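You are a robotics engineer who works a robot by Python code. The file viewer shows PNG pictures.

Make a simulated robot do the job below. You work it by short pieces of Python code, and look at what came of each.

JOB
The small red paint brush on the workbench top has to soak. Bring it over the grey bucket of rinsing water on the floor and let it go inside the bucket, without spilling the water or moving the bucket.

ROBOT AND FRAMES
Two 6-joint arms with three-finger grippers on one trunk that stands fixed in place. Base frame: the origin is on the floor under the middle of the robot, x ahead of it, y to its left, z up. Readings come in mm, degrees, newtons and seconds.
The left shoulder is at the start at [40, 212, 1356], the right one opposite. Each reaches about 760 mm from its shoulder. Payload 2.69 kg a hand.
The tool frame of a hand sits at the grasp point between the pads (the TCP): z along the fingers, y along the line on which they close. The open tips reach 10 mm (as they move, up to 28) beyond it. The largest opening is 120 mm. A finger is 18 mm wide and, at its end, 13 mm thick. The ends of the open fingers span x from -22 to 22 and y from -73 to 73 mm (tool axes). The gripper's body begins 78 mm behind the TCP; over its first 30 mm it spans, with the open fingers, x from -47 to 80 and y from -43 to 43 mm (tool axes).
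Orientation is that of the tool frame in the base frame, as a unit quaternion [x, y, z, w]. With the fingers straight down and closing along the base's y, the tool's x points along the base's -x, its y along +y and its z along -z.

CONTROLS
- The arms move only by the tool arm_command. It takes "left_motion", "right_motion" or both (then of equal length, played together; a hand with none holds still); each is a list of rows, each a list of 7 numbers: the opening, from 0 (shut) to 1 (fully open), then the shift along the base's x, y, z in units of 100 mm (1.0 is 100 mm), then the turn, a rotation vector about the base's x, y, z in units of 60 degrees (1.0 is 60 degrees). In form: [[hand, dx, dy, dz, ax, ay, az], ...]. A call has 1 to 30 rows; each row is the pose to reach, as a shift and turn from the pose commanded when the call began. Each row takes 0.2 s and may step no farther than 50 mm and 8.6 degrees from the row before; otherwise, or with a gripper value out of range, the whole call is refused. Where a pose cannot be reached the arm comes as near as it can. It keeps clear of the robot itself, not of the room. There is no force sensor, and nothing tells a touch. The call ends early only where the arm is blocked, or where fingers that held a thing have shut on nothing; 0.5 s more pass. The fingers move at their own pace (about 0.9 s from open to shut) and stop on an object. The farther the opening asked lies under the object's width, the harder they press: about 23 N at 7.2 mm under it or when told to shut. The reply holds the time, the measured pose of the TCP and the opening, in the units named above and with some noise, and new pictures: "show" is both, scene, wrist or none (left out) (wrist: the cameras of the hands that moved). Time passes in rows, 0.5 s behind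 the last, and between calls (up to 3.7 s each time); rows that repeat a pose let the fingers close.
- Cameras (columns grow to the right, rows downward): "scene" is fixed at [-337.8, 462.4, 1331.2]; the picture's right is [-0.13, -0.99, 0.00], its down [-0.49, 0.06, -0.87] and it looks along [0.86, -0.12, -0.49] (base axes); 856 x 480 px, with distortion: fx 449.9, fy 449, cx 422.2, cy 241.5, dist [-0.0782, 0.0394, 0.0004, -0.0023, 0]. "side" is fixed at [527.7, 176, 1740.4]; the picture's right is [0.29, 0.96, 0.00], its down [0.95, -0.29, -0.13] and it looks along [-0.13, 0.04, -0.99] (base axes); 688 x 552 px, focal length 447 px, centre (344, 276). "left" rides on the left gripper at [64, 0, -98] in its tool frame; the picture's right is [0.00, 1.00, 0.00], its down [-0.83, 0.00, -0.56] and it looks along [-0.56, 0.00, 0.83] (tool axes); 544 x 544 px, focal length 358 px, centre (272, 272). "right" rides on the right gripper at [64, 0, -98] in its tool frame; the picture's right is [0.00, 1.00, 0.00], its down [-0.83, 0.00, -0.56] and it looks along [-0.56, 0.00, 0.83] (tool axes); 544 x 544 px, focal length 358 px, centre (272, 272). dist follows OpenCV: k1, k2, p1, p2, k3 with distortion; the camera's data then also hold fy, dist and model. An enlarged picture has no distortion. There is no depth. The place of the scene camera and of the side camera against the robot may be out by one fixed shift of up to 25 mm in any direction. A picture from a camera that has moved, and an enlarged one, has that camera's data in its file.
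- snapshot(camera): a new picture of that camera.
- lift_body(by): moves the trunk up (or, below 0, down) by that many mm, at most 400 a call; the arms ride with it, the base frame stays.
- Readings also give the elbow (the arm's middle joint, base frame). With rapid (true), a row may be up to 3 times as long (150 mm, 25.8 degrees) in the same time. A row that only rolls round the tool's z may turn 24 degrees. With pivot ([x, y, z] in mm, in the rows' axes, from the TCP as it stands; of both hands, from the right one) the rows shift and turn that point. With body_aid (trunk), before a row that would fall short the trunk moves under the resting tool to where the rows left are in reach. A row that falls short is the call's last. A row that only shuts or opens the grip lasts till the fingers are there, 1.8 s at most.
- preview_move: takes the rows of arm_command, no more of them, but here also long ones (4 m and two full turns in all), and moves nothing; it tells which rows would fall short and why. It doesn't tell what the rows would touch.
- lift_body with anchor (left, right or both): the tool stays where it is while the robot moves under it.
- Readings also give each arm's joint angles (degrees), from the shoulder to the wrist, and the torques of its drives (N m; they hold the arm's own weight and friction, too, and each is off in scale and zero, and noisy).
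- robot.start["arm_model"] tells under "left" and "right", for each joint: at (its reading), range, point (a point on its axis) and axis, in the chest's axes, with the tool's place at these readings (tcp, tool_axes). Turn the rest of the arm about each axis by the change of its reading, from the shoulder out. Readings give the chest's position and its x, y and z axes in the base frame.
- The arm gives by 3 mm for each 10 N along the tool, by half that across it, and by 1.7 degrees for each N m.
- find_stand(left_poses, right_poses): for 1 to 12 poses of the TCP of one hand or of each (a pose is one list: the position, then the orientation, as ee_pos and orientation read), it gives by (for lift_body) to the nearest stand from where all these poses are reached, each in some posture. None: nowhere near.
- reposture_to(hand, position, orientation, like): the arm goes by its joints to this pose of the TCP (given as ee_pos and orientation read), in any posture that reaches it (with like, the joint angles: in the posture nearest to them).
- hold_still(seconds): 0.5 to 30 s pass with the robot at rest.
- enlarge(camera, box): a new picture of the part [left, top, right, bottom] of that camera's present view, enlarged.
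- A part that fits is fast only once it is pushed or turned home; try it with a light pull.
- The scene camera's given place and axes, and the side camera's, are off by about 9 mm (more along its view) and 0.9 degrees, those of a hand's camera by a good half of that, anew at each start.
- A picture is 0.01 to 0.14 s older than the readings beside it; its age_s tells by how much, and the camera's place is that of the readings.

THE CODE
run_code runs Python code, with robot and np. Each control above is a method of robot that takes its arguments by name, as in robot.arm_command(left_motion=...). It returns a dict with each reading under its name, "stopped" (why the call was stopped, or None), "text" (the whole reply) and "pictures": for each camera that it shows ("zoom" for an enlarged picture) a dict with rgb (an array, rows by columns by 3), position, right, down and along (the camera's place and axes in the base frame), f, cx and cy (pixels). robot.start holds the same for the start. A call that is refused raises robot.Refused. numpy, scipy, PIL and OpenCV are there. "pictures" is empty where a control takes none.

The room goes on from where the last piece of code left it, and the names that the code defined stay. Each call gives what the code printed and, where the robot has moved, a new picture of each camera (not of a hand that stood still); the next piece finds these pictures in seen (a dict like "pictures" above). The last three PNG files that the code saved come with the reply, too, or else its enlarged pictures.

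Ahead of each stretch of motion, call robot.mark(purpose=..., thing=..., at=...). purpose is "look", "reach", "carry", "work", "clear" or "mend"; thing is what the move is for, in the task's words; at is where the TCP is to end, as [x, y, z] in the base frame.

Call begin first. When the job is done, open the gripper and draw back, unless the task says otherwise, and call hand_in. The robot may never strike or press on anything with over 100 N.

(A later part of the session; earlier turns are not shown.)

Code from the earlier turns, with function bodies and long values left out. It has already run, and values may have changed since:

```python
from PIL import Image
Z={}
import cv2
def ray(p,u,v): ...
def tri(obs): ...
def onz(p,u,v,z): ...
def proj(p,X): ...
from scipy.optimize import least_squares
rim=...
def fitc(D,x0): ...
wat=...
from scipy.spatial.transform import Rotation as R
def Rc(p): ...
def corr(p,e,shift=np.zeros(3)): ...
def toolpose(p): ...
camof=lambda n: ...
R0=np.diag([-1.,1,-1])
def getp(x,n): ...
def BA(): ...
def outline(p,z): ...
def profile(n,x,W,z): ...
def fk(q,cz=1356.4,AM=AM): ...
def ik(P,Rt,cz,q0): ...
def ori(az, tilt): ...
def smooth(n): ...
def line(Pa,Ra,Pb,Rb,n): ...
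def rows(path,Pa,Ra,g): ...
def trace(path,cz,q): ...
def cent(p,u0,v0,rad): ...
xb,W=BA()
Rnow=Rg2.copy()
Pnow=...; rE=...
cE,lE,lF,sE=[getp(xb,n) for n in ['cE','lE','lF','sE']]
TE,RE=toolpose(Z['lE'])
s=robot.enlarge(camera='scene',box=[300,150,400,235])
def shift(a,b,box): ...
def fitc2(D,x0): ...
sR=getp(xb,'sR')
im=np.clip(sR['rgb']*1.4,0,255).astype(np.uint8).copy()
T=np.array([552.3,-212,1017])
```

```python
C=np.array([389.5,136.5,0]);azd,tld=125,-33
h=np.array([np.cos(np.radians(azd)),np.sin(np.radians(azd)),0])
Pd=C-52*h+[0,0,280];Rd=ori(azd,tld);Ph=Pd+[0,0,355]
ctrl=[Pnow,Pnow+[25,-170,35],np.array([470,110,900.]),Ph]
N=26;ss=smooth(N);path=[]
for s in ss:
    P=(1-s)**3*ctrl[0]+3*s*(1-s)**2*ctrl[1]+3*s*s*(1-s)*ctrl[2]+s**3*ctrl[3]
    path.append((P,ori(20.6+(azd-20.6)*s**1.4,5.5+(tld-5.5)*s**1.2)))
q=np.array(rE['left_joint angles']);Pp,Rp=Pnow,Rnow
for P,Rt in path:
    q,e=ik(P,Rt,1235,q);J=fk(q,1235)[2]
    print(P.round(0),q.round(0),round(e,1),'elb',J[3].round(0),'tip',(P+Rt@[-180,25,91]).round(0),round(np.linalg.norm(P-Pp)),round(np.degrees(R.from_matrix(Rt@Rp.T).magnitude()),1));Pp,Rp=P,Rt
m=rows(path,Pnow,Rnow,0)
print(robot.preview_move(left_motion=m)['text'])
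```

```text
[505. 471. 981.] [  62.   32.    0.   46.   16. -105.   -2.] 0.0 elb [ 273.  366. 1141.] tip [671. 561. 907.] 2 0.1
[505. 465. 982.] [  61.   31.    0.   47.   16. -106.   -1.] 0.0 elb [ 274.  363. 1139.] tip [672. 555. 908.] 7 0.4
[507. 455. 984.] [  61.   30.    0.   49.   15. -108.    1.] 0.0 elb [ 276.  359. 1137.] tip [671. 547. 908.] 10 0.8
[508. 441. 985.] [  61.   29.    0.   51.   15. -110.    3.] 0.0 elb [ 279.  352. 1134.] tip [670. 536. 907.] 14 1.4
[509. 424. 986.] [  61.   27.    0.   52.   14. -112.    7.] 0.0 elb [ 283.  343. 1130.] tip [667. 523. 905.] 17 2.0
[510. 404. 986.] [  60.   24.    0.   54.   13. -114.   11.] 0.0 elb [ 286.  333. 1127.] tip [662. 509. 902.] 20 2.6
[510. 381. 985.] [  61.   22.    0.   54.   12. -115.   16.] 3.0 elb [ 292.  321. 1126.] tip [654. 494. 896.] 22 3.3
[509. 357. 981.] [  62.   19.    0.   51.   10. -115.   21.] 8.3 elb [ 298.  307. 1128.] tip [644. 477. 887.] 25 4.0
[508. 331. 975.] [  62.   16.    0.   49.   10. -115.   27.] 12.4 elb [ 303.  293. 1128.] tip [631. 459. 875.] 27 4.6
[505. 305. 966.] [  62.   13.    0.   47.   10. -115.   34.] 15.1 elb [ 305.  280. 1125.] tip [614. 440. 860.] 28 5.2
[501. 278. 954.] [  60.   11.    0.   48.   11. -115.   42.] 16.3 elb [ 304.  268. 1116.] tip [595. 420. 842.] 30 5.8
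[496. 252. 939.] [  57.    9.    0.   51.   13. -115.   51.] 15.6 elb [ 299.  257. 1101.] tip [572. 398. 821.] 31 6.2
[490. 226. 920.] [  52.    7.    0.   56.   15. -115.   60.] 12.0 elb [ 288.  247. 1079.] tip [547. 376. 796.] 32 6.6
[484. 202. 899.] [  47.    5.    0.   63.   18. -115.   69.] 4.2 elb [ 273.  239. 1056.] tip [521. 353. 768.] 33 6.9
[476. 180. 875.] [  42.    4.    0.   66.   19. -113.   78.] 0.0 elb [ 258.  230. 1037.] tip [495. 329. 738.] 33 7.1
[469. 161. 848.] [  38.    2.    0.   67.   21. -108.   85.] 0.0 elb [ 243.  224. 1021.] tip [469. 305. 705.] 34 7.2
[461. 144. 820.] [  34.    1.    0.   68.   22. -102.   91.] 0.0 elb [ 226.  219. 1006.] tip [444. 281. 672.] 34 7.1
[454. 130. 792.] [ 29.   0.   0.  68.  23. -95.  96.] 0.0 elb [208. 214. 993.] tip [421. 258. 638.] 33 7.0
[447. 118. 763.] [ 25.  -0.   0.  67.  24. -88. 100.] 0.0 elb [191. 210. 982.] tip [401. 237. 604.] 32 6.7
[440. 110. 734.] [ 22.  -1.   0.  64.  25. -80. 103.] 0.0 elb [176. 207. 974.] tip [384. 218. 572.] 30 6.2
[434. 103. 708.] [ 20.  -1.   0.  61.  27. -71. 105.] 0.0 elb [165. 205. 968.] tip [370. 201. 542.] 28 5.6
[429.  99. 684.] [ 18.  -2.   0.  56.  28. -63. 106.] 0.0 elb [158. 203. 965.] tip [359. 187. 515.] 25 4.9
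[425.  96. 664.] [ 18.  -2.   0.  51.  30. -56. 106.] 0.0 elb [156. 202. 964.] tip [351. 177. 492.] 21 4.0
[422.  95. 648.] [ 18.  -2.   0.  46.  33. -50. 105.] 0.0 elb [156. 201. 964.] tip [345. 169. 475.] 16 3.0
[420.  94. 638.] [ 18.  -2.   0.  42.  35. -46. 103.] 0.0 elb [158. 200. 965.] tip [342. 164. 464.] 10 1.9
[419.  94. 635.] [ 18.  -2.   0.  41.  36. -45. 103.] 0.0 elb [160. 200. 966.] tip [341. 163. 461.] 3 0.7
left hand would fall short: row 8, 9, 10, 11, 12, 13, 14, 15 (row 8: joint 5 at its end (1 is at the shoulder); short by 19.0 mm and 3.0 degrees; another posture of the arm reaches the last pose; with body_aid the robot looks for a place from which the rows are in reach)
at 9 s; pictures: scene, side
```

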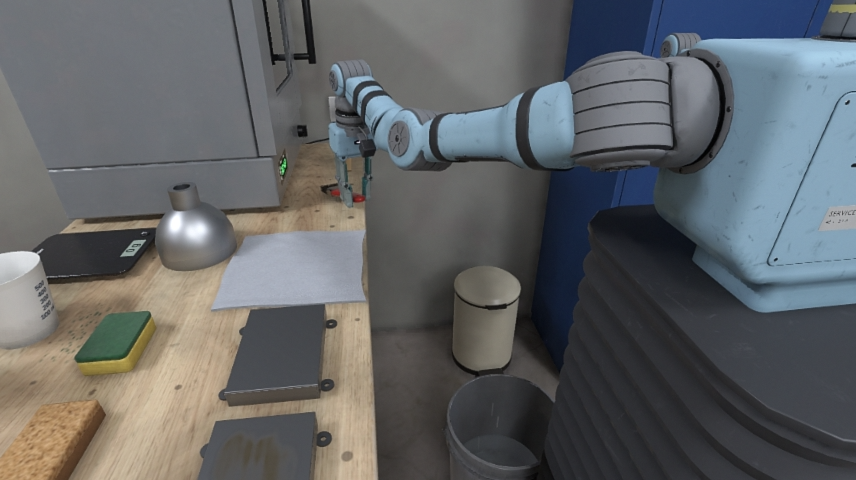

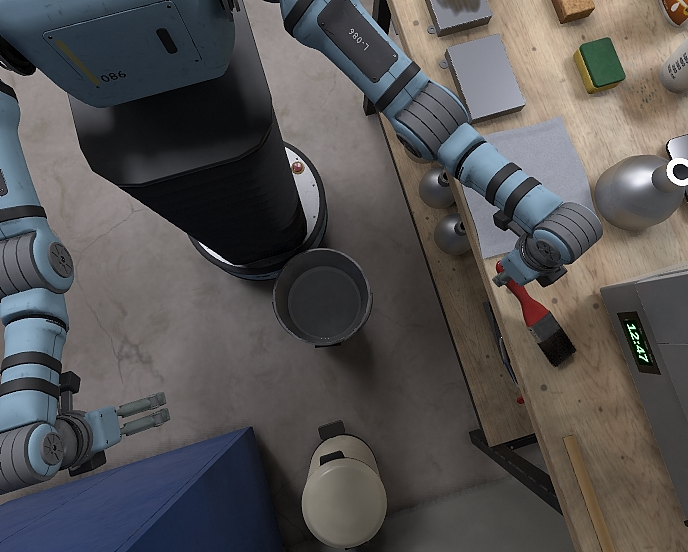

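```python
from math import comb
def bez(c,s):
    n=len(c)-1;return sum(comb(n,i)*s**i*(1-s)**(n-i)*np.array(c[i],float) for i in range(n+1))
def sst(x): x=np.clip(x,0,1);return x*x*(3-2*x)
ctrl=[Pnow,Pnow+[40,-80,45],[590,190,1010],[455,100,830],Ph]
N=28;ss=smooth(N);path=[]
for s in ss:
    k=sst((s-0.08)/0.92)
    path.append((bez(ctrl,s),ori(20.6+(azd-20.6)*k,5.5+(tld-5.5)*k)))
q=np.array(rE['left_joint angles']);Pp,Rp=Pnow,Rnow
for P,Rt in path:
    q,e=ik(P,Rt,1235,q);J=fk(q,1235)[2]
    print(P.round(0),q.round(0),round(e,1),'elb',J[3].round(0),'tip',(P+Rt@[-180,25,91]).round(0),round(np.linalg.norm(P-Pp)),round(np.degrees(R.from_matrix(Rt@Rp.T).magnitude()),1));Pp,Rp=P,Rt
m=rows(path,Pnow,Rnow,0)
print(robot.preview_move(left_motion=m)['text'])
Z['sN']=seen['side'];SN=getp(xb,'sN');CN=corr(seen['scene'],xb[6:12],xb[18:21])
print('column',tri([(SN,262,158),(CN,598,211)]),tri([(SN,272,124),(CN,590,226)]))
```

```text
[505. 472. 981.] [  62.   32.    0.   46.   16. -105.   -2.] 0.0 elb [ 274.  366. 1142.] tip [672. 562. 908.] 2 0.0
[507. 469. 983.] [  62.   31.    0.   46.   15. -105.   -2.] 0.0 elb [ 275.  364. 1142.] tip [674. 558. 910.] 4 0.0
[509. 463. 986.] [  62.   31.    0.   46.   15. -106.   -1.] 0.0 elb [ 277.  361. 1142.] tip [676. 552. 912.] 7 0.0
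[513. 454. 989.] [  63.   30.    0.   47.   14. -107.   -1.] 0.0 elb [ 280.  356. 1142.] tip [680. 543. 916.] 10 0.0
[518. 442. 993.] [  63.   28.    0.   48.   13. -108.    1.] 0.0 elb [ 284.  350. 1142.] tip [685. 531. 919.] 13 0.0
[522. 427. 996.] [  63.   26.    0.   49.   12. -109.    3.] 0.0 elb [ 288.  341. 1141.] tip [688. 518. 922.] 16 0.5
[527. 409. 998.] [  64.   24.    0.   49.   11. -110.    6.] 0.0 elb [ 294.  331. 1142.] tip [690. 504. 922.] 19 1.6
[532. 388. 999.] [  65.   21.    0.   49.    9. -111.   10.] 0.0 elb [ 300.  318. 1143.] tip [689. 490. 920.] 21 2.9
[536. 364. 998.] [  66.   18.    0.   48.    7. -112.   16.] 0.0 elb [ 306.  303. 1145.] tip [684. 476. 914.] 24 4.3
[539. 339. 994.] [  67.   15.    0.   45.    6. -112.   23.] 0.0 elb [ 312.  289. 1148.] tip [673. 462. 904.] 26 5.6
[540. 312. 986.] [  67.   12.    0.   43.    6. -112.   32.] 0.0 elb [ 316.  275. 1150.] tip [656. 447. 889.] 28 7.0
[538. 284. 976.] [  67.   10.    0.   41.    8. -112.   42.] 0.0 elb [ 317.  263. 1148.] tip [633. 430. 870.] 30 8.1
[535. 257. 961.] [  65.    8.    0.   41.   10. -111.   53.] 0.0 elb [ 316.  254. 1139.] tip [604. 409. 846.] 31 8.9
[529. 230. 944.] [  61.    7.    0.   44.   14. -111.   64.] 0.0 elb [ 310.  247. 1121.] tip [570. 385. 819.] 33 9.5
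[521. 205. 922.] [  56.    6.    0.   50.   18. -110.   76.] 0.0 elb [ 299.  241. 1095.] tip [535. 358. 789.] 34 9.7
[511. 182. 898.] [  49.    5.    0.   57.   22. -108.   87.] 0.0 elb [ 281.  237. 1066.] tip [501. 327. 756.] 35 9.5
[499. 162. 871.] [  42.    4.    0.   63.   25. -105.   96.] 0.0 elb [ 259.  232. 1038.] tip [468. 296. 721.] 36 9.0
[487. 145. 842.] [ 35.   3.   0.  69.  26. -99. 104.] 0.0 elb [ 233.  227. 1012.] tip [440. 266. 686.] 36 8.2
[475. 130. 812.] [ 29.   2.   0.  72.  27. -93. 109.] 0.0 elb [207. 221. 992.] tip [416. 239. 650.] 35 7.2
[463. 119. 782.] [ 23.   1.   0.  73.  27. -85. 113.] 0.0 elb [182. 215. 977.] tip [396. 216. 616.] 34 6.0
[452. 110. 753.] [ 19.  -0.   0.  72.  27. -78. 114.] 0.0 elb [163. 209. 967.] tip [380. 197. 584.] 32 4.7
[443. 104. 725.] [ 16.  -1.   0.  69.  27. -70. 115.] 0.0 elb [149. 205. 961.] tip [367. 183. 554.] 30 3.5
[435. 100. 700.] [ 15.  -2.   0.  64.  28. -63. 114.] 0.0 elb [143. 202. 959.] tip [358. 174. 527.] 27 2.4
[429.  97. 678.] [ 15.  -2.   0.  59.  29. -57. 112.] 0.0 elb [142. 201. 959.] tip [351. 168. 504.] 23 1.5
[424.  95. 660.] [ 15.  -2.   0.  53.  31. -52. 109.] 0.0 elb [145. 200. 960.] tip [346. 165. 486.] 19 0.8
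[422.  94. 646.] [ 17.  -2.   0.  47.  33. -48. 106.] 0.0 elb [151. 200. 962.] tip [343. 163. 472.] 14 0.3
[420.  94. 638.] [ 18.  -2.   0.  43.  35. -46. 104.] 0.0 elb [157. 200. 965.] tip [341. 163. 464.] 9 0.1
[419.  94. 635.] [ 18.  -2.   0.  41.  36. -45. 103.] 0.0 elb [160. 200. 966.] tip [341. 163. 461.] 3 0.0
every row is in reach
column (array([ 211. ,  114.6, 1048.2]), [4.2, 4.2]) (array([ 162.1,  148.4, 1051. ]), [1.4, 1.4])
at 9 s; pictures: scene, side
```

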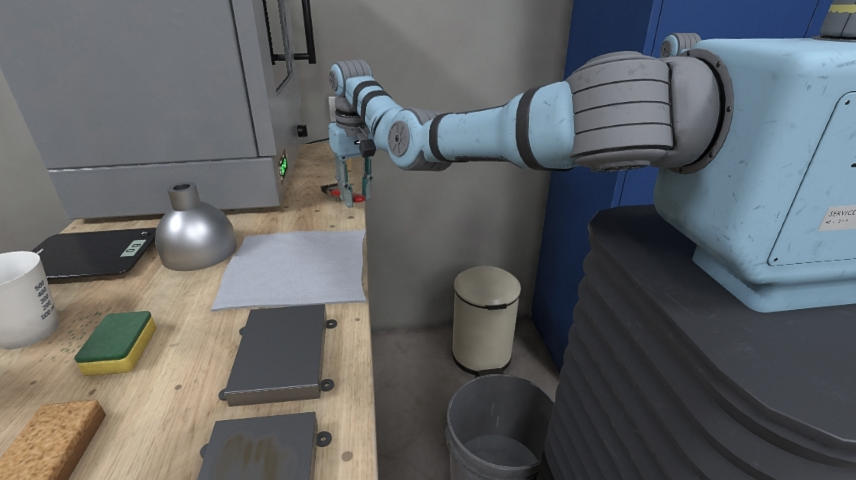

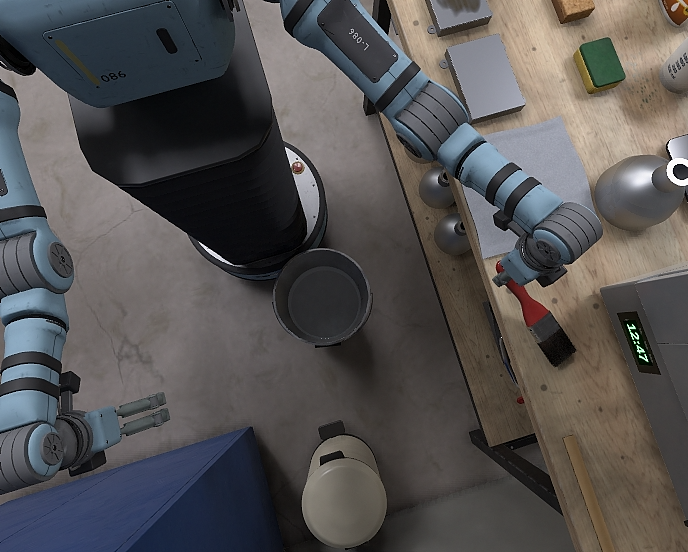

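```python
azd,tld=108,-40
h=np.array([np.cos(np.radians(azd)),np.sin(np.radians(azd)),0])
Pd=C-46*h+[0,0,289];Rd=ori(azd,tld);Ph=Pd+[0,0,358]
ctrl=[Pnow,Pnow+[35,-80,55],[600,200,1020],[445,105,830],Ph]
N=30;ss=smooth(N);path=[]
for i,s in enumerate(ss):
    k=sst((i+1-6)/(N-6))
    path.append((bez(ctrl,s),ori(20.6+(azd-20.6)*sst((i+1-5)/20),5.5+(tld-5.5)*sst((i+1-6)/19))))
q=np.array(rE['left_joint angles']);Pp,Rp=Pnow,Rnow
for P,Rt in path:
    q,e=ik(P,Rt,1235,q);J=fk(q,1235)[2]
    print(P.round(0),q.round(0),round(e,1),'elb',J[3].round(0),'tip',(P+Rt@[-180,25,91]).round(0),round(np.linalg.norm(P-Pp)),round(np.degrees(R.from_matrix(Rt@Rp.T).magnitude()),1));Pp,Rp=P,Rt
m=rows(path,Pnow,Rnow,0)
print(robot.preview_move(left_motion=m)['text'])
```

```text
[505. 473. 981.] [  62.   32.    0.   46.   16. -105.   -2.] 0.0 elb [ 273.  367. 1142.] tip [672. 562. 908.] 1 0.0
[506. 469. 983.] [  62.   32.    0.   46.   16. -105.   -2.] 0.0 elb [ 275.  365. 1142.] tip [673. 559. 910.] 4 0.0
[508. 464. 986.] [  62.   31.    0.   47.   15. -106.   -2.] 0.0 elb [ 276.  362. 1142.] tip [675. 554. 913.] 7 0.0
[511. 457. 990.] [  62.   30.    0.   48.   15. -107.   -1.] 0.0 elb [ 279.  358. 1142.] tip [678. 546. 917.] 9 0.0
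[515. 446. 994.] [  63.   29.    0.   49.   14. -108.    0.] 0.0 elb [ 282.  353. 1142.] tip [682. 536. 921.] 12 0.0
[519. 434. 998.] [  63.   27.    0.   50.   13. -109.    2.] 0.0 elb [ 286.  346. 1142.] tip [685. 525. 925.] 14 0.6
[ 524.  419. 1002.] [  64.   25.    0.   50.   12. -110.    5.] 0.0 elb [ 291.  337. 1143.] tip [687. 515. 927.] 16 1.8
[ 529.  401. 1004.] [  65.   23.    0.   49.   10. -111.    9.] 0.0 elb [ 298.  325. 1146.] tip [685. 505. 926.] 19 3.0
[ 533.  381. 1005.] [  67.   20.    0.   47.    8. -112.   14.] 0.0 elb [ 305.  313. 1152.] tip [680. 493. 921.] 21 4.1
[ 537.  359. 1003.] [  69.   17.    0.   43.    7. -112.   20.] 0.0 elb [ 311.  300. 1159.] tip [672. 481. 913.] 22 5.0
[539. 335. 999.] [  70.   15.    0.   38.    6. -111.   27.] 0.0 elb [ 317.  288. 1166.] tip [659. 466. 901.] 24 5.8
[539. 310. 992.] [  72.   13.    0.   34.    7. -110.   35.] 0.0 elb [ 321.  277. 1171.] tip [642. 449. 885.] 26 6.5
[538. 285. 981.] [  72.   11.    0.   31.   10. -110.   43.] 0.0 elb [ 323.  268. 1171.] tip [621. 429. 865.] 27 6.9
[534. 260. 968.] [  70.   10.    0.   32.   13. -110.   52.] 0.0 elb [ 322.  261. 1161.] tip [597. 406. 841.] 29 7.3
[528. 235. 951.] [  65.    9.    0.   37.   18. -110.   61.] 0.0 elb [ 316.  256. 1140.] tip [570. 380. 815.] 30 7.4
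[520. 212. 930.] [  60.    8.    0.   43.   23. -110.   70.] 0.0 elb [ 306.  253. 1113.] tip [542. 353. 786.] 32 7.5
[509. 190. 908.] [  53.    7.    0.   50.   27. -109.   79.] 0.0 elb [ 290.  250. 1083.] tip [514. 324. 754.] 33 7.3
[498. 171. 883.] [  46.    7.    0.   56.   32. -106.   86.] 0.0 elb [ 271.  248. 1054.] tip [487. 295. 722.] 34 7.0
[485. 154. 856.] [  39.    7.    0.   62.   35. -102.   92.] 0.0 elb [ 248.  245. 1028.] tip [462. 267. 689.] 34 6.6
[472. 139. 828.] [ 33.   6.   0.  66.  38. -96.  96.] 0.0 elb [ 223.  243. 1006.] tip [439. 241. 655.] 34 6.0
[459. 127. 800.] [ 27.   5.   0.  67.  39. -90.  98.] 0.0 elb [200. 240. 989.] tip [420. 217. 623.] 33 5.3
[447. 117. 773.] [ 23.   5.   0.  67.  41. -84.  99.] 0.0 elb [179. 236. 976.] tip [403. 198. 592.] 31 4.4
[436. 109. 747.] [ 19.   4.   0.  65.  42. -77.  98.] 0.0 elb [164. 233. 968.] tip [390. 183. 564.] 29 3.3
[427. 103. 723.] [ 18.   3.   0.  62.  44. -72.  95.] 0.0 elb [156. 229. 964.] tip [379. 173. 538.] 27 2.1
[419.  99. 701.] [ 17.   3.   0.  56.  45. -67.  92.] 0.0 elb [154. 226. 964.] tip [371. 167. 516.] 23 0.7
[413.  96. 683.] [ 18.   2.   0.  50.  46. -63.  88.] 0.0 elb [158. 224. 965.] tip [365. 164. 497.] 20 0.0
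[409.  95. 668.] [ 19.   2.   0.  44.  48. -60.  84.] 0.0 elb [164. 222. 968.] tip [361. 162. 482.] 16 0.0
[406.  93. 656.] [ 21.   2.   0.  38.  50. -57.  80.] 0.0 elb [171. 221. 971.] tip [358. 161. 471.] 12 0.0
[404.  93. 649.] [ 22.   2.   0.  34.  51. -55.  77.] 0.0 elb [178. 221. 974.] tip [356. 161. 464.] 7 0.0
[404.  93. 647.] [ 23.   2.   0.  32.  52. -54.  76.] 0.0 elb [181. 221. 976.] tip [355. 161. 462.] 2 0.0
every row is in reach
at 9 s; pictures: scene, side
```

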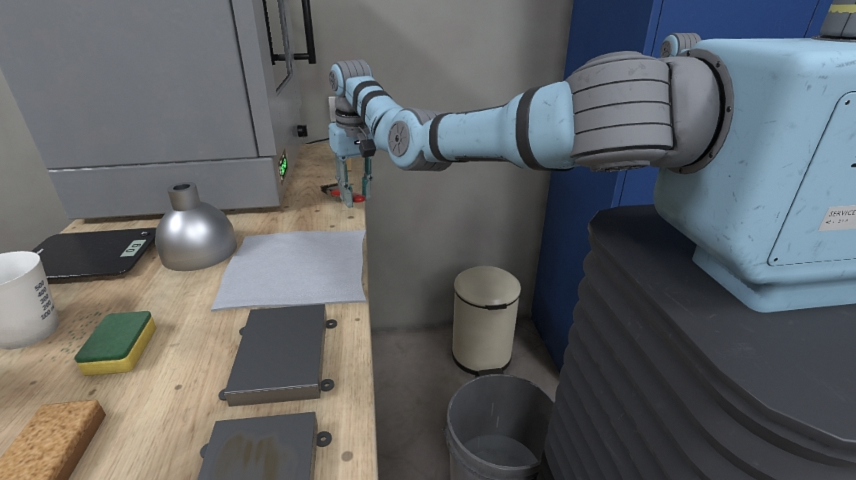

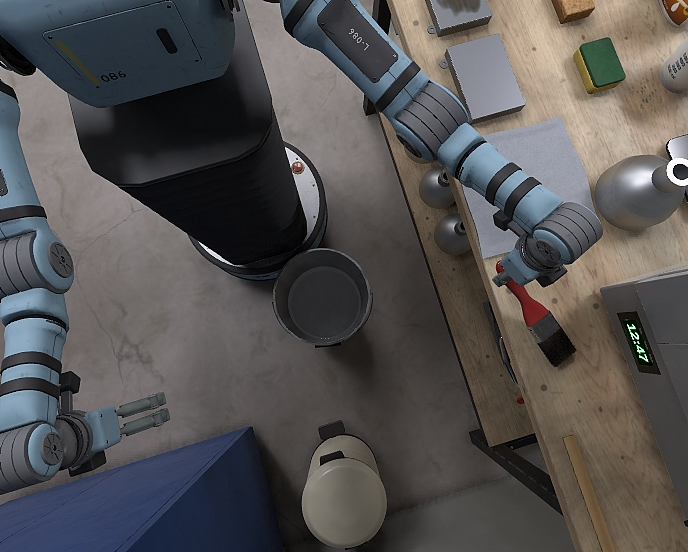

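```python
r=robot.hold_still(seconds=1.0);print(r['time_s'],r['left_opening'],r['left_ee_pos'])
Z['cG']=robot.enlarge(camera='scene',box=[300,150,400,235])['pictures']['zoom']
print(shift(Z['cE'],Z['cG'],(270,195,360,260)),shift(Z['cE'],Z['cG'],(380,200,540,320)))
Z['cH']=robot.enlarge(camera='scene',box=[310,172,350,202])['pictures']['zoom']
```

```text
10.3 30.8 [504.6, 474.7, 980.5]
(array([ 0.45, -0.56], dtype=float32), 0.984) (array([ 0.17, -0.84], dtype=float32), 0.997)
at 10 s; pictures: scene, side, 049_zoom.png, 050_zoom.png
```

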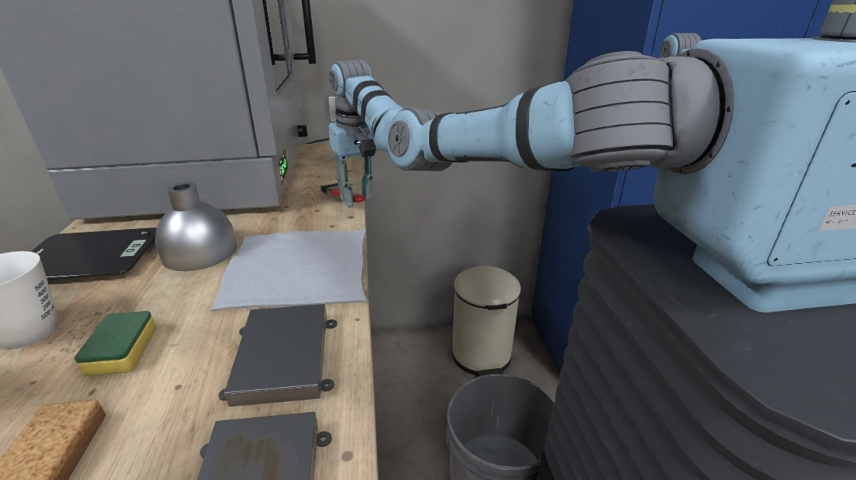

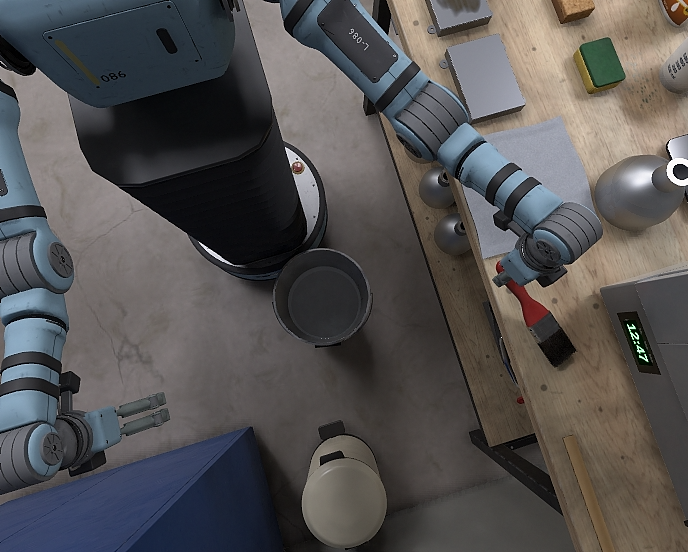

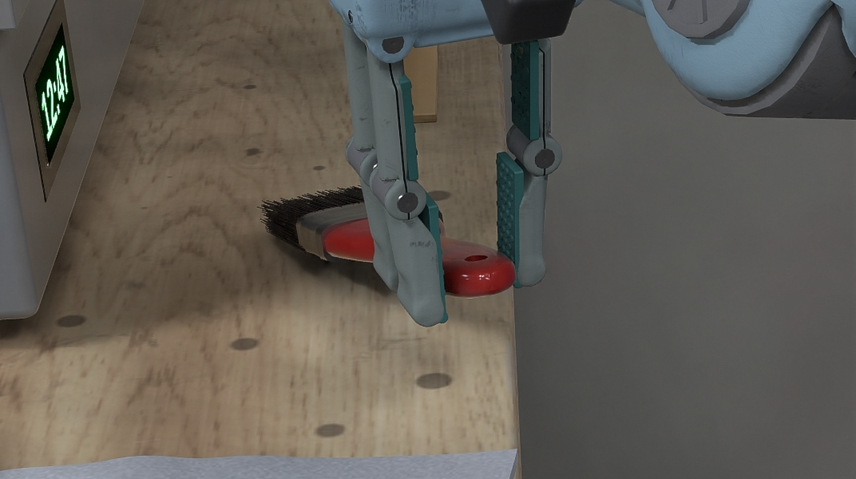

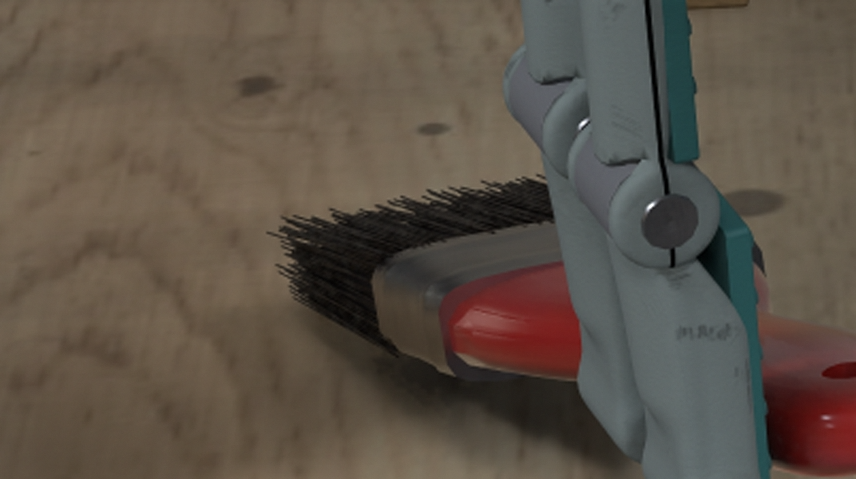

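```python
ctrl=[Pnow,Pnow+[40,-80,55],[615,200,1020],[450,105,830],Ph]
path=[(bez(ctrl,s),ori(20.6+(azd-20.6)*sst((i+1-7)/20),5.5+(tld-5.5)*sst((i+1-9)/17))) for i,s in enumerate(ss)]
q=np.array(rE['left_joint angles']);Pp,Rp=Pnow,Rnow;ok=True
for i,(P,Rt) in enumerate(path):
    q,e=ik(P,Rt,1235,q);J=fk(q,1235)[2];tip=P+Rt@[-180,25,91];da=np.degrees(R.from_matrix(Rt@Rp.T).magnitude())
    print(P.round(0),q.round(0),round(e,1),'elb',J[3].round(0),'tip',tip.round(0),round(da,1));Pp,Rp=P,Rt
    if e>0.5 or q[5]<-114 or da>8.5 or J[3][1]<215 or (i>5 and tip[1]>445 and tip[2]<912): ok=False
m=rows(path,Pnow,Rnow,0)
pv=robot.preview_move(left_motion=m)['text'];print(pv,ok)
if ok and 'every row' in pv:
    robot.mark(purpose="carry",thing="small red paint brush",at=Pd.round(0).tolist())
    r=robot.arm_command(left_motion=m);print(r['text']);rF=r
    Pnow,Rnow=Ph.copy(),Rd.copy()
```

```text
[505. 473. 981.] [  62.   32.    0.   46.   16. -105.   -2.] 0.0 elb [ 273.  367. 1142.] tip [672. 562. 908.] 0.0
[506. 469. 983.] [  62.   31.    0.   46.   15. -105.   -2.] 0.0 elb [ 275.  365. 1142.] tip [673. 559. 910.] 0.0
[509. 464. 986.] [  62.   31.    0.   46.   15. -106.   -2.] 0.0 elb [ 277.  362. 1143.] tip [676. 554. 913.] 0.0
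[512. 457. 990.] [  63.   30.    0.   47.   14. -107.   -1.] 0.0 elb [ 280.  358. 1144.] tip [679. 546. 917.] 0.0
[517. 446. 994.] [  63.   29.    0.   47.   14. -108.    0.] 0.0 elb [ 284.  352. 1144.] tip [684. 536. 921.] 0.0
[522. 434. 998.] [  64.   27.    0.   48.   13. -109.    1.] 0.0 elb [ 288.  345. 1145.] tip [689. 523. 925.] 0.0
[ 527.  419. 1002.] [  64.   25.    0.   49.   11. -110.    3.] 0.0 elb [ 292.  336. 1145.] tip [694. 508. 928.] 0.0
[ 533.  401. 1004.] [  64.   23.    0.   50.   10. -110.    5.] 0.0 elb [ 297.  326. 1143.] tip [699. 492. 931.] 0.6
[ 538.  381. 1005.] [  64.   20.    0.   51.    9. -111.    9.] 0.0 elb [ 301.  313. 1141.] tip [701. 477. 931.] 1.8
[ 542.  359. 1003.] [  64.   17.    0.   52.    7. -112.   13.] 0.0 elb [ 305.  299. 1139.] tip [700. 463. 928.] 2.9
[545. 335. 999.] [  65.   14.    0.   50.    5. -112.   19.] 0.0 elb [ 310.  285. 1139.] tip [694. 448. 920.] 4.0
[546. 310. 992.] [  65.   12.    0.   48.    4. -112.   26.] 0.0 elb [ 314.  270. 1141.] tip [683. 434. 906.] 5.0
[545. 285. 981.] [  66.    9.    0.   45.    4. -112.   33.] 0.0 elb [ 317.  257. 1142.] tip [667. 418. 888.] 5.8
[542. 260. 968.] [  66.    7.    0.   42.    6. -111.   41.] 0.0 elb [ 318.  247. 1141.] tip [646. 400. 864.] 6.5
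[536. 235. 951.] [  65.    5.    0.   40.    8. -110.   49.] 0.0 elb [ 317.  239. 1135.] tip [620. 381. 837.] 7.1
[528. 212. 930.] [  62.    4.    0.   41.   12. -109.   57.] 0.0 elb [ 312.  233. 1121.] tip [591. 359. 806.] 7.4
[517. 190. 908.] [  58.    4.    0.   44.   16. -108.   65.] 0.0 elb [ 303.  230. 1101.] tip [559. 336. 772.] 7.6
[505. 171. 883.] [  52.    3.    0.   48.   21. -106.   73.] 0.0 elb [ 289.  229. 1077.] tip [527. 311. 737.] 7.7
[492. 154. 856.] [  46.    3.    0.   52.   25. -103.   80.] 0.0 elb [ 271.  229. 1051.] tip [496. 286. 701.] 7.5
[478. 139. 828.] [ 40.   3.   0.  56.  30. -99.  85.] 0.0 elb [ 249.  229. 1027.] tip [467. 260. 665.] 7.2
[464. 127. 800.] [ 34.   3.   0.  59.  33. -94.  89.] 0.0 elb [ 226.  230. 1007.] tip [441. 236. 631.] 6.7
[451. 117. 773.] [ 28.   4.   0.  60.  37. -87.  91.] 0.0 elb [204. 230. 990.] tip [419. 214. 598.] 6.1
[439. 109. 747.] [ 24.   3.   0.  60.  40. -81.  92.] 0.0 elb [185. 229. 979.] tip [400. 195. 567.] 5.3
[429. 103. 723.] [ 21.   3.   0.  57.  42. -74.  91.] 0.0 elb [171. 228. 971.] tip [386. 181. 540.] 4.3
[421.  99. 701.] [ 19.   3.   0.  54.  45. -68.  89.] 0.0 elb [163. 226. 967.] tip [375. 170. 516.] 3.1
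[414.  96. 683.] [ 19.   2.   0.  49.  46. -63.  87.] 0.0 elb [161. 224. 966.] tip [367. 165. 497.] 1.9
[409.  95. 668.] [ 19.   2.   0.  44.  48. -60.  84.] 0.0 elb [165. 222. 968.] tip [361. 162. 482.] 0.6
[406.  93. 656.] [ 21.   2.   0.  38.  50. -57.  80.] 0.0 elb [172. 221. 971.] tip [358. 161. 471.] 0.0
[404.  93. 649.] [ 22.   2.   0.  34.  51. -55.  77.] 0.0 elb [178. 221. 975.] tip [356. 161. 464.] 0.0
[404.  93. 647.] [ 23.   2.   0.  32.  52. -54.  76.] 0.0 elb [181. 221. 976.] tip [355. 161. 462.] 0.0
every row is in reach True
time_s: 16.8
left_ee_pos: [405.6, 92.6, 647.3]
left_orientation: [0.759, -0.554, 0.276, 0.2]
left_opening: 30.8
left_joint angles: [24.0, 1.8, 0.0, 29.9, 52.2, -53.4, 74.9]
left_joint torques: [14.12, -1.46, 1.0, 3.54, 1.09, -0.44, 0.13]
left_elbow: [185.6, 222.9, 978.0]
right_ee_pos: [552.3, -212.3, 1016.0]
right_orientation: [0.0, 1.0, -0.001, -0.001]
right_opening: 120.0
right_joint angles: [69.8, 0.0, 0.0, 45.3, 0.0, -115.1, 0.0]
right_joint torques: [16.76, 0.24, -0.55, 6.14, 0.14, 0.17, 0.1]
right_elbow: [327.9, -212.0, 1161.6]
left joints allow a turn about the tool's z of: [240.0, -90.0]
trunk travel left (down, up): [-363.0, 135.0]
chest position: [0.3, 0.5, 1234.3]
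chest axes: [[1.0, 0.0, -0.0004], [0.0, 1.0, 0.0], [0.0004, 0.0, 1.0]]
at 17 s; pictures: scene, left, side
```

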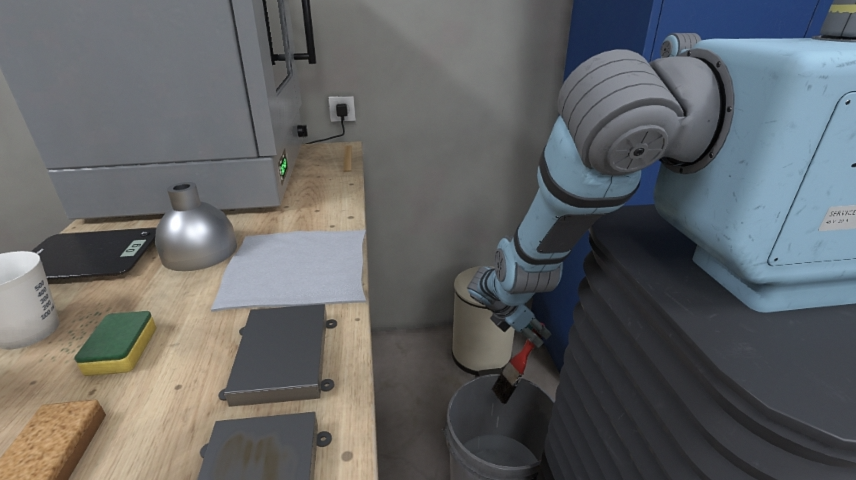

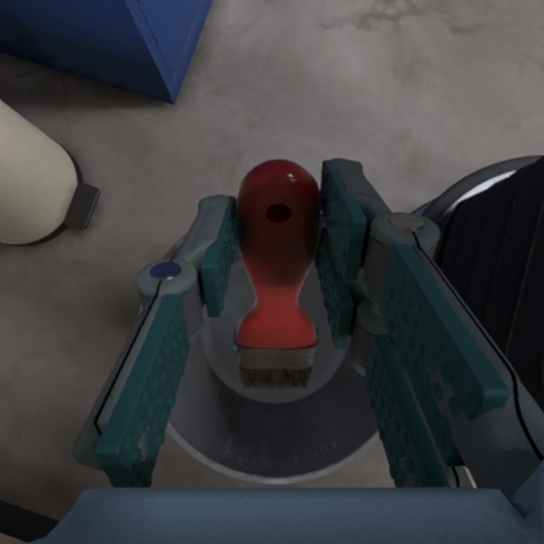

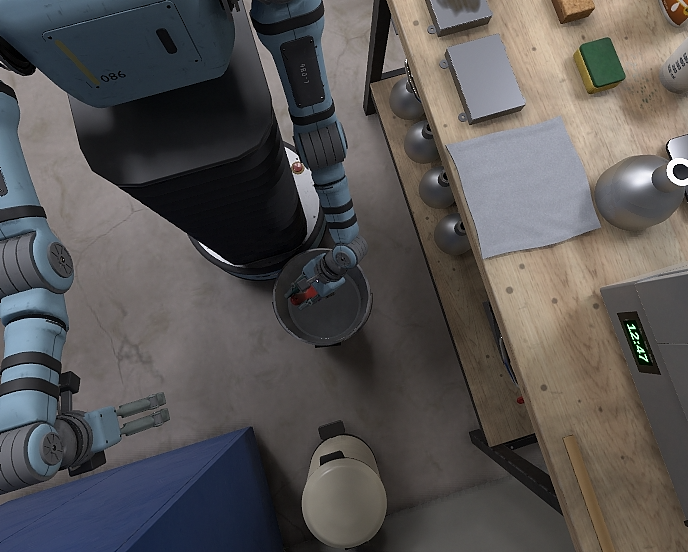

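```python
Z['lG']=seen['left'];lG=getp(xb,'lG');TG,RG=toolpose(Z['lG'])
im=np.clip(lG['rgb']*1.6,0,255).astype(np.uint8).copy()
for z,rad,col in [(369,150,(255,255,0)),(124,131.6,(0,255,255))]:
    for a_ in np.radians(np.arange(0,360,8)):
        cv2.circle(im,tuple(proj(lG,C+[rad*np.cos(a_),rad*np.sin(a_),z]).astype(int).tolist()),1,col,-1)
Image.fromarray(im).save('rim.png')
for k,p in [('tips',(22,43,28)),('tips',(22,-43,28)),('body',(-48,45,-110)),('box',(-48,25,-165)),('box',(-48,-25,-165)),('cam',(92,20,-95)),('wrist',(-42,0,-220)),('bristles',(-178,0,95))]:
    X=TG+RG@np.array(p)-[0,0,358];print(k,X.round(0),'r',np.hypot(*(X-C)[:2]).round(0))
z=robot.enlarge(camera='scene',box=[420,240,600,420])['pictures']['zoom'];Image.fromarray(np.clip(z['rgb']*1.5,0,255).astype(np.uint8)).save('hand.png')
z=robot.snapshot(camera='right')['pictures']['right'];Image.fromarray(z['rgb']).save('right.png')
```

```text
tips [375.  46. 282.] r 92.0
tips [457.  72. 283.] r 93.0
body [329. 181. 343.] r 75.0
box [337. 220. 386.] r 99.0
box [385. 235. 386.] r 99.0
cam [388.  76. 422.] r 60.0
wrist [352. 257. 432.] r 126.0
bristles [383. 165. 103.] r 29.0
at 17 s; pictures: rim.png, hand.png, right.png
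```

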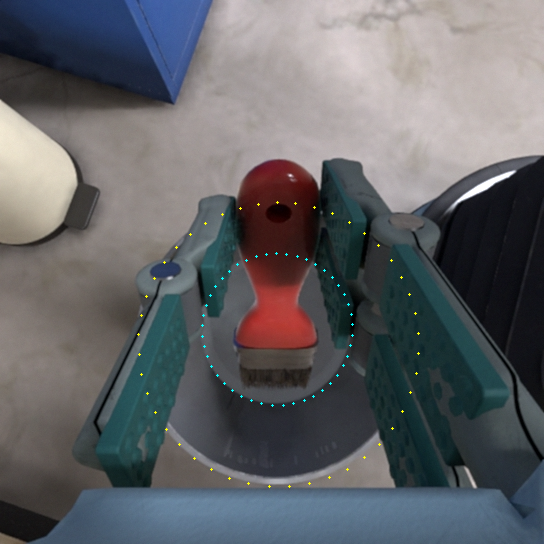

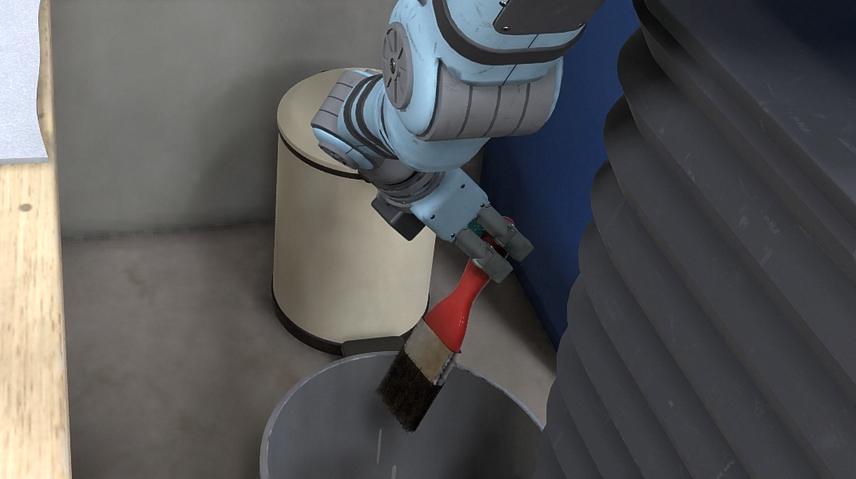

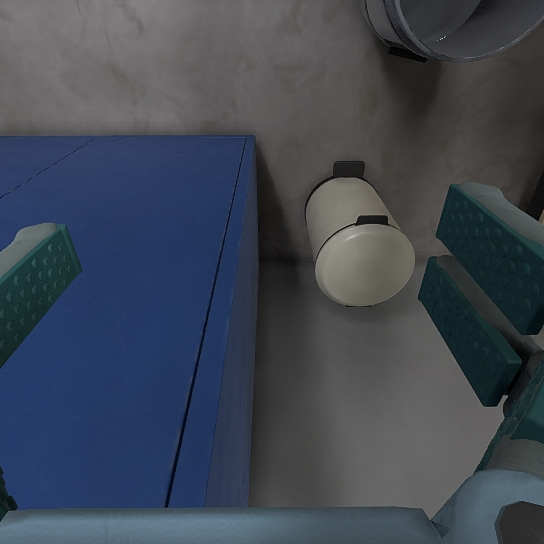

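```python
robot.mark(purpose="carry",thing="small red paint brush",at=[405,93,290])
r=robot.lift_body(by=-357);print(r['text']);rG=r
z=robot.enlarge(camera='scene',box=[430,360,590,480])['pictures']['zoom'];Image.fromarray(np.clip(z['rgb']*1.6,0,255).astype(np.uint8)).save('in1.png')
z=robot.enlarge(camera='side',box=[255,230,395,360])['pictures']['zoom'];Image.fromarray(np.clip(z['rgb']*1.6,0,255).astype(np.uint8)).save('in2.png')
```

```text
time_s: 21.6
left_ee_pos: [405.2, 93.1, 292.5]
left_orientation: [0.759, -0.554, 0.277, 0.201]
left_opening: 30.8
left_joint angles: [23.9, 1.8, 0.0, 30.1, 52.1, -53.5, 75.0]
left_joint torques: [14.67, -0.65, 0.9, 3.61, 1.13, -0.25, 0.13]
left_elbow: [184.0, 221.5, 623.7]
right_ee_pos: [553.0, -212.2, 660.9]
right_orientation: [0.0, 1.0, -0.001, -0.001]
right_opening: 120.0
right_joint angles: [69.9, 0.0, 0.0, 45.4, 0.0, -115.3, 0.0]
right_joint torques: [16.01, -0.08, -0.69, 6.22, 0.08, 0.18, 0.1]
right_elbow: [321.1, -212.1, 805.6]
trunk travel left (down, up): [-6.0, 492.0]
chest position: [-0.1, 0.9, 879.3]
chest axes: [[1.0, 0.0, -0.0003], [0.0, 1.0, 0.0], [0.0003, 0.0, 1.0]]
at 22 s; pictures: scene, right, left, side, in1.png, in2.png
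```

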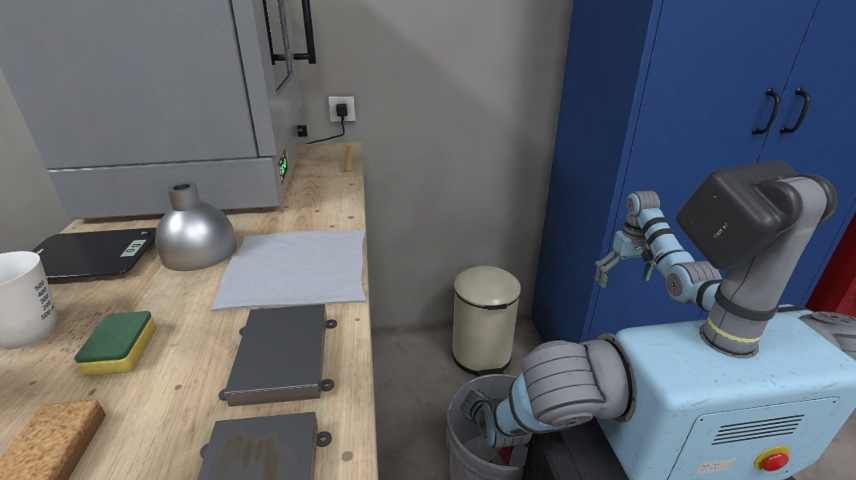

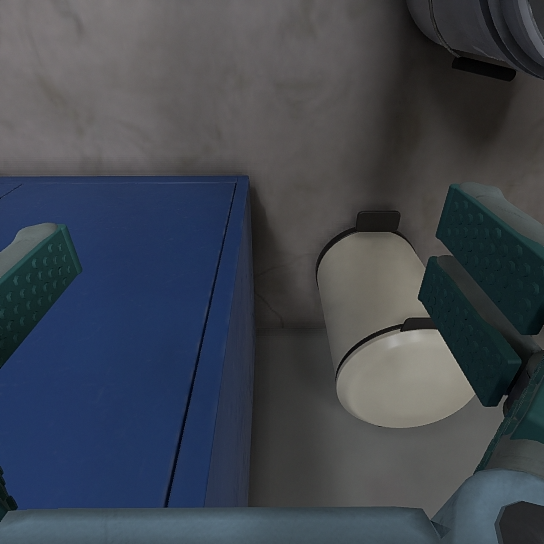

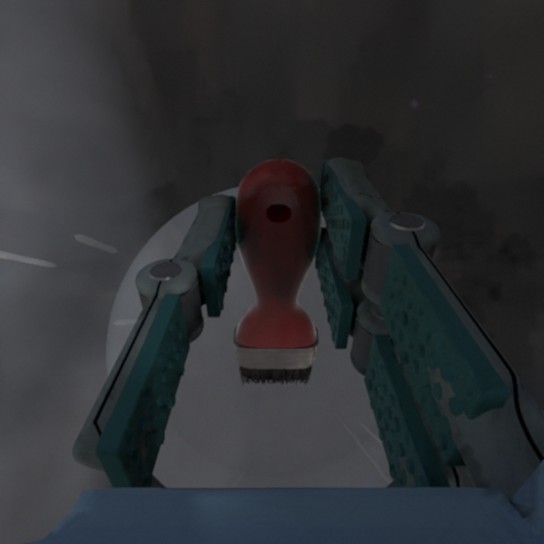

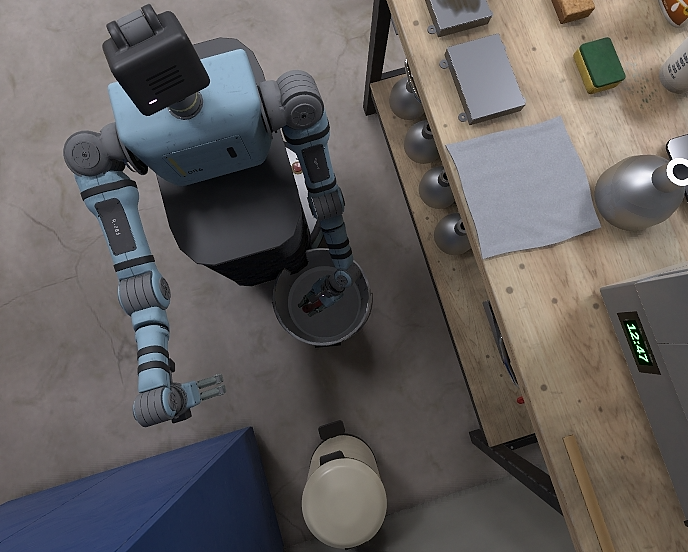

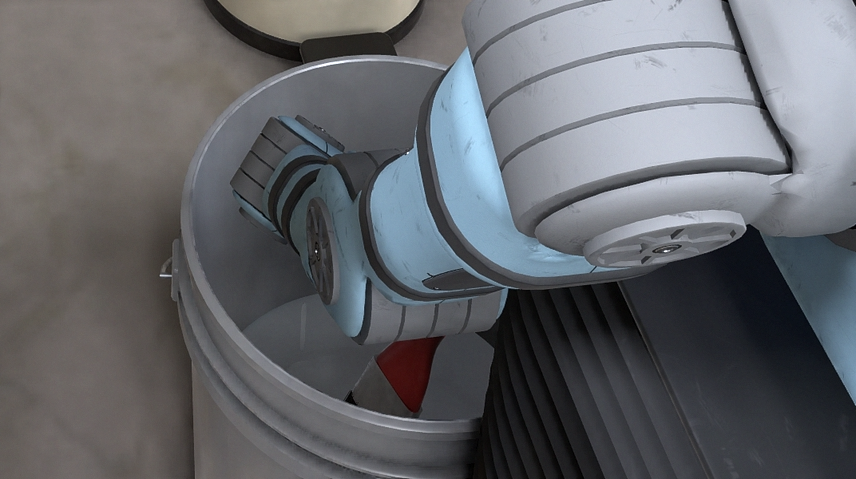

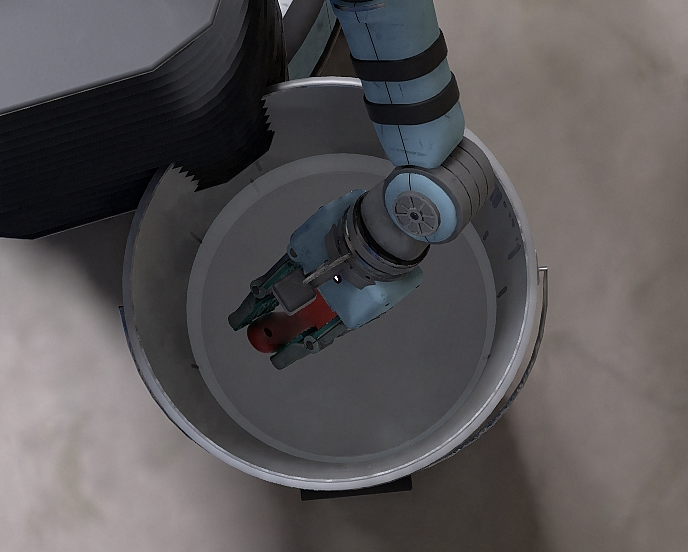

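```python
robot.mark(purpose="clear",thing="small red paint brush",at=[405,93,592])
r=robot.arm_command(left_motion=[[0.7,0,0,0,0,0,0]]);print(r['left_opening'],r['stopped'])
z=robot.snapshot(camera='left')['pictures']['left'];Image.fromarray(np.clip(z['rgb']*1.8,0,255).astype(np.uint8)).save('rel.png')
if r['left_opening']>60:
    r=robot.lift_body(by=300);print(r['text'])
    Z['sk2']=robot.enlarge(camera='side',box=[255,230,395,360])['pictures']['zoom'];Image.fromarray(np.clip(Z['sk2']['rgb']*1.6,0,255).astype(np.uint8)).save('out2.png')
    Z['ck2']=robot.enlarge(camera='scene',box=[430,360,590,480])['pictures']['zoom'];Image.fromarray(np.clip(Z['ck2']['rgb']*1.6,0,255).astype(np.uint8)).save('out1.png')
```

```text
83.7 None
time_s: 26.8
left_ee_pos: [404.9, 92.7, 590.3]
left_orientation: [0.76, -0.553, 0.276, 0.2]
left_opening: 83.7
left_joint angles: [24.1, 1.8, 0.0, 29.5, 52.3, -53.3, 74.6]
left_joint torques: [14.16, -1.45, 0.61, 3.77, 1.08, -0.42, 0.16]
left_elbow: [182.3, 222.3, 921.4]
right_ee_pos: [552.4, -211.7, 957.0]
right_orientation: [0.0, 1.0, -0.001, -0.001]
right_opening: 120.0
right_joint angles: [69.7, 0.0, 0.0, 45.2, 0.0, -114.9, 0.0]
right_joint torques: [17.08, 0.34, -1.0, 6.65, 0.05, 0.04, 0.08]
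right_elbow: [324.3, -213.5, 1105.8]
trunk travel left (down, up): [-306.0, 192.0]
chest position: [1.5, -0.2, 1178.9]
chest axes: [[1.0, 0.0, -0.0003], [0.0, 1.0, 0.0], [0.0003, 0.0, 1.0]]
at 27 s; pictures: scene, right, left, side, rel.png, out2.png, out1.png
```

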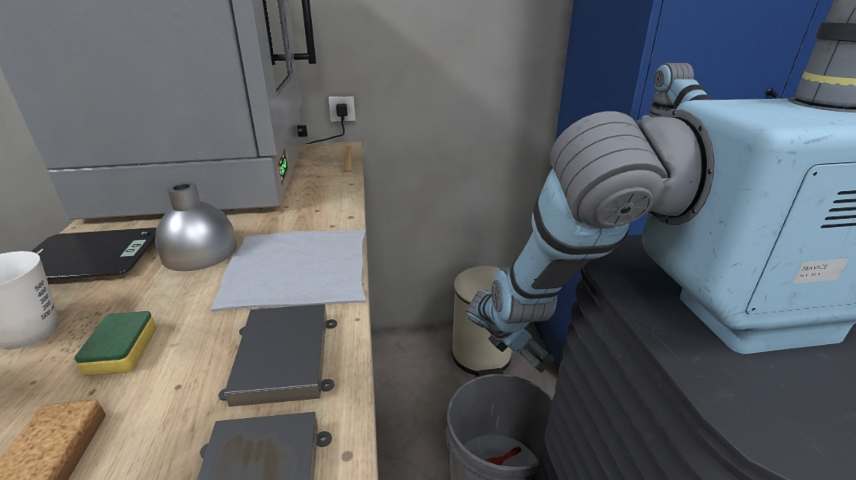

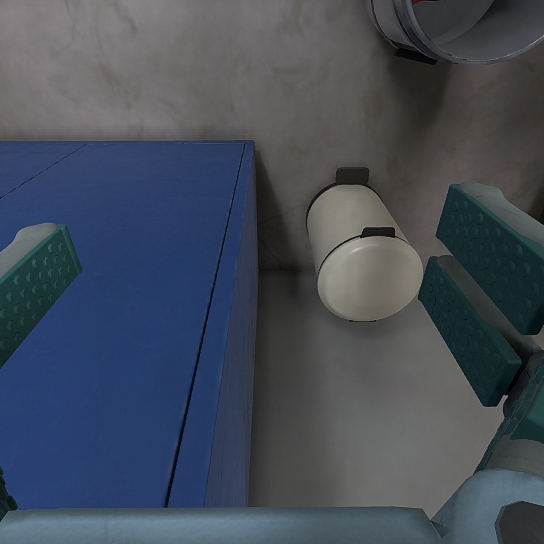

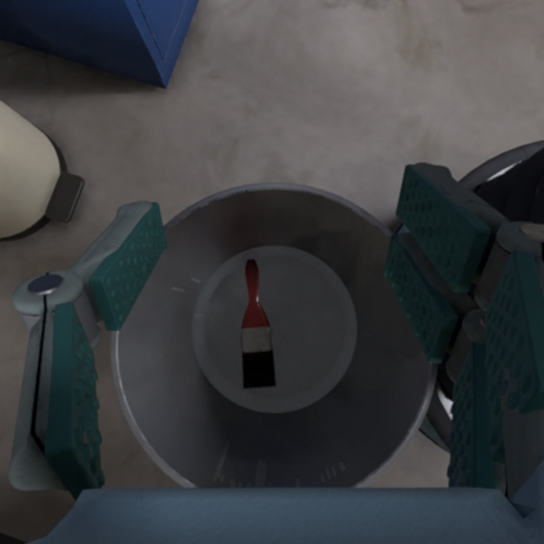

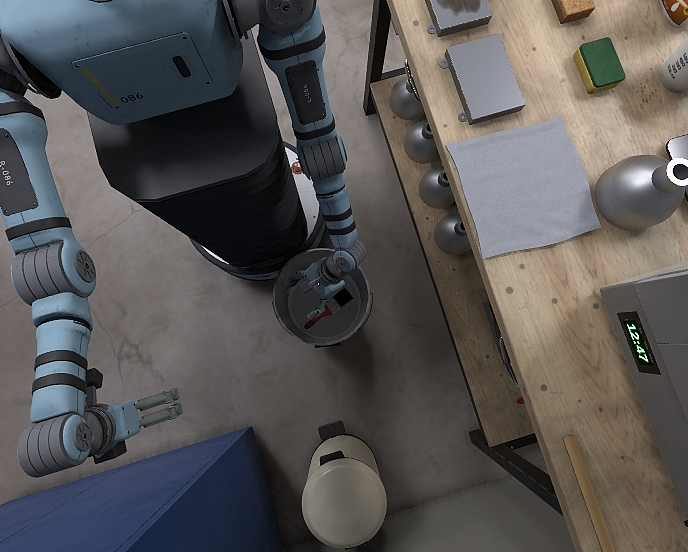

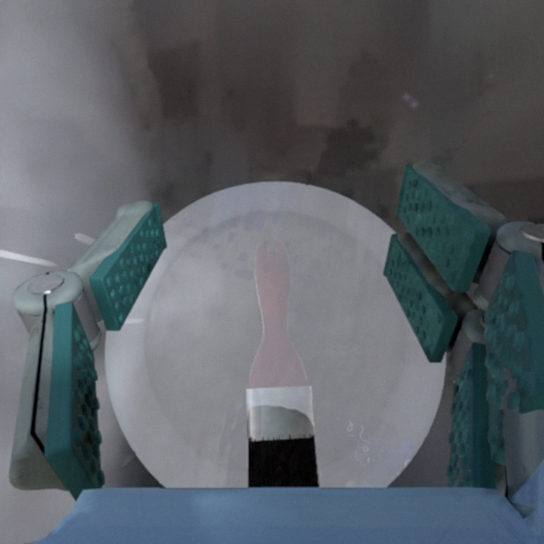

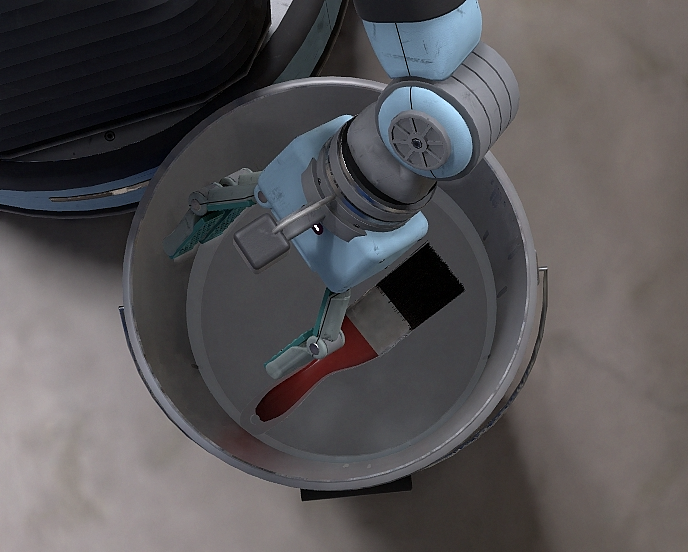

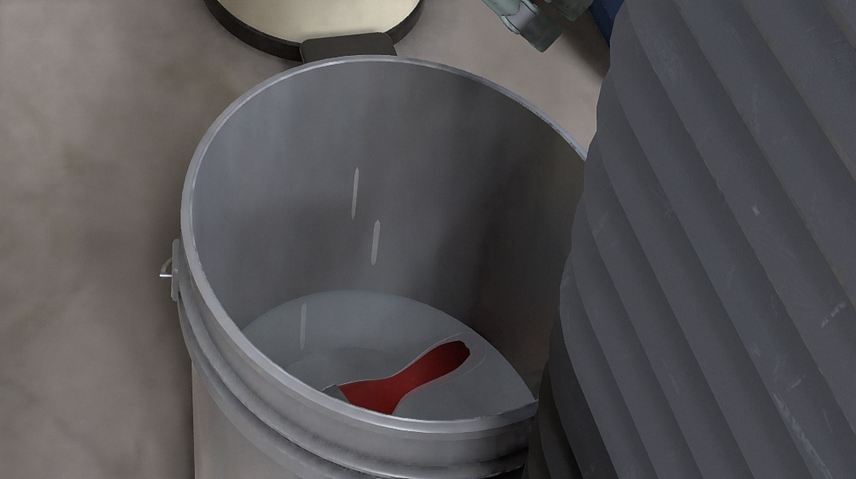

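Request:
hand_in()

```text
Handed in.
```

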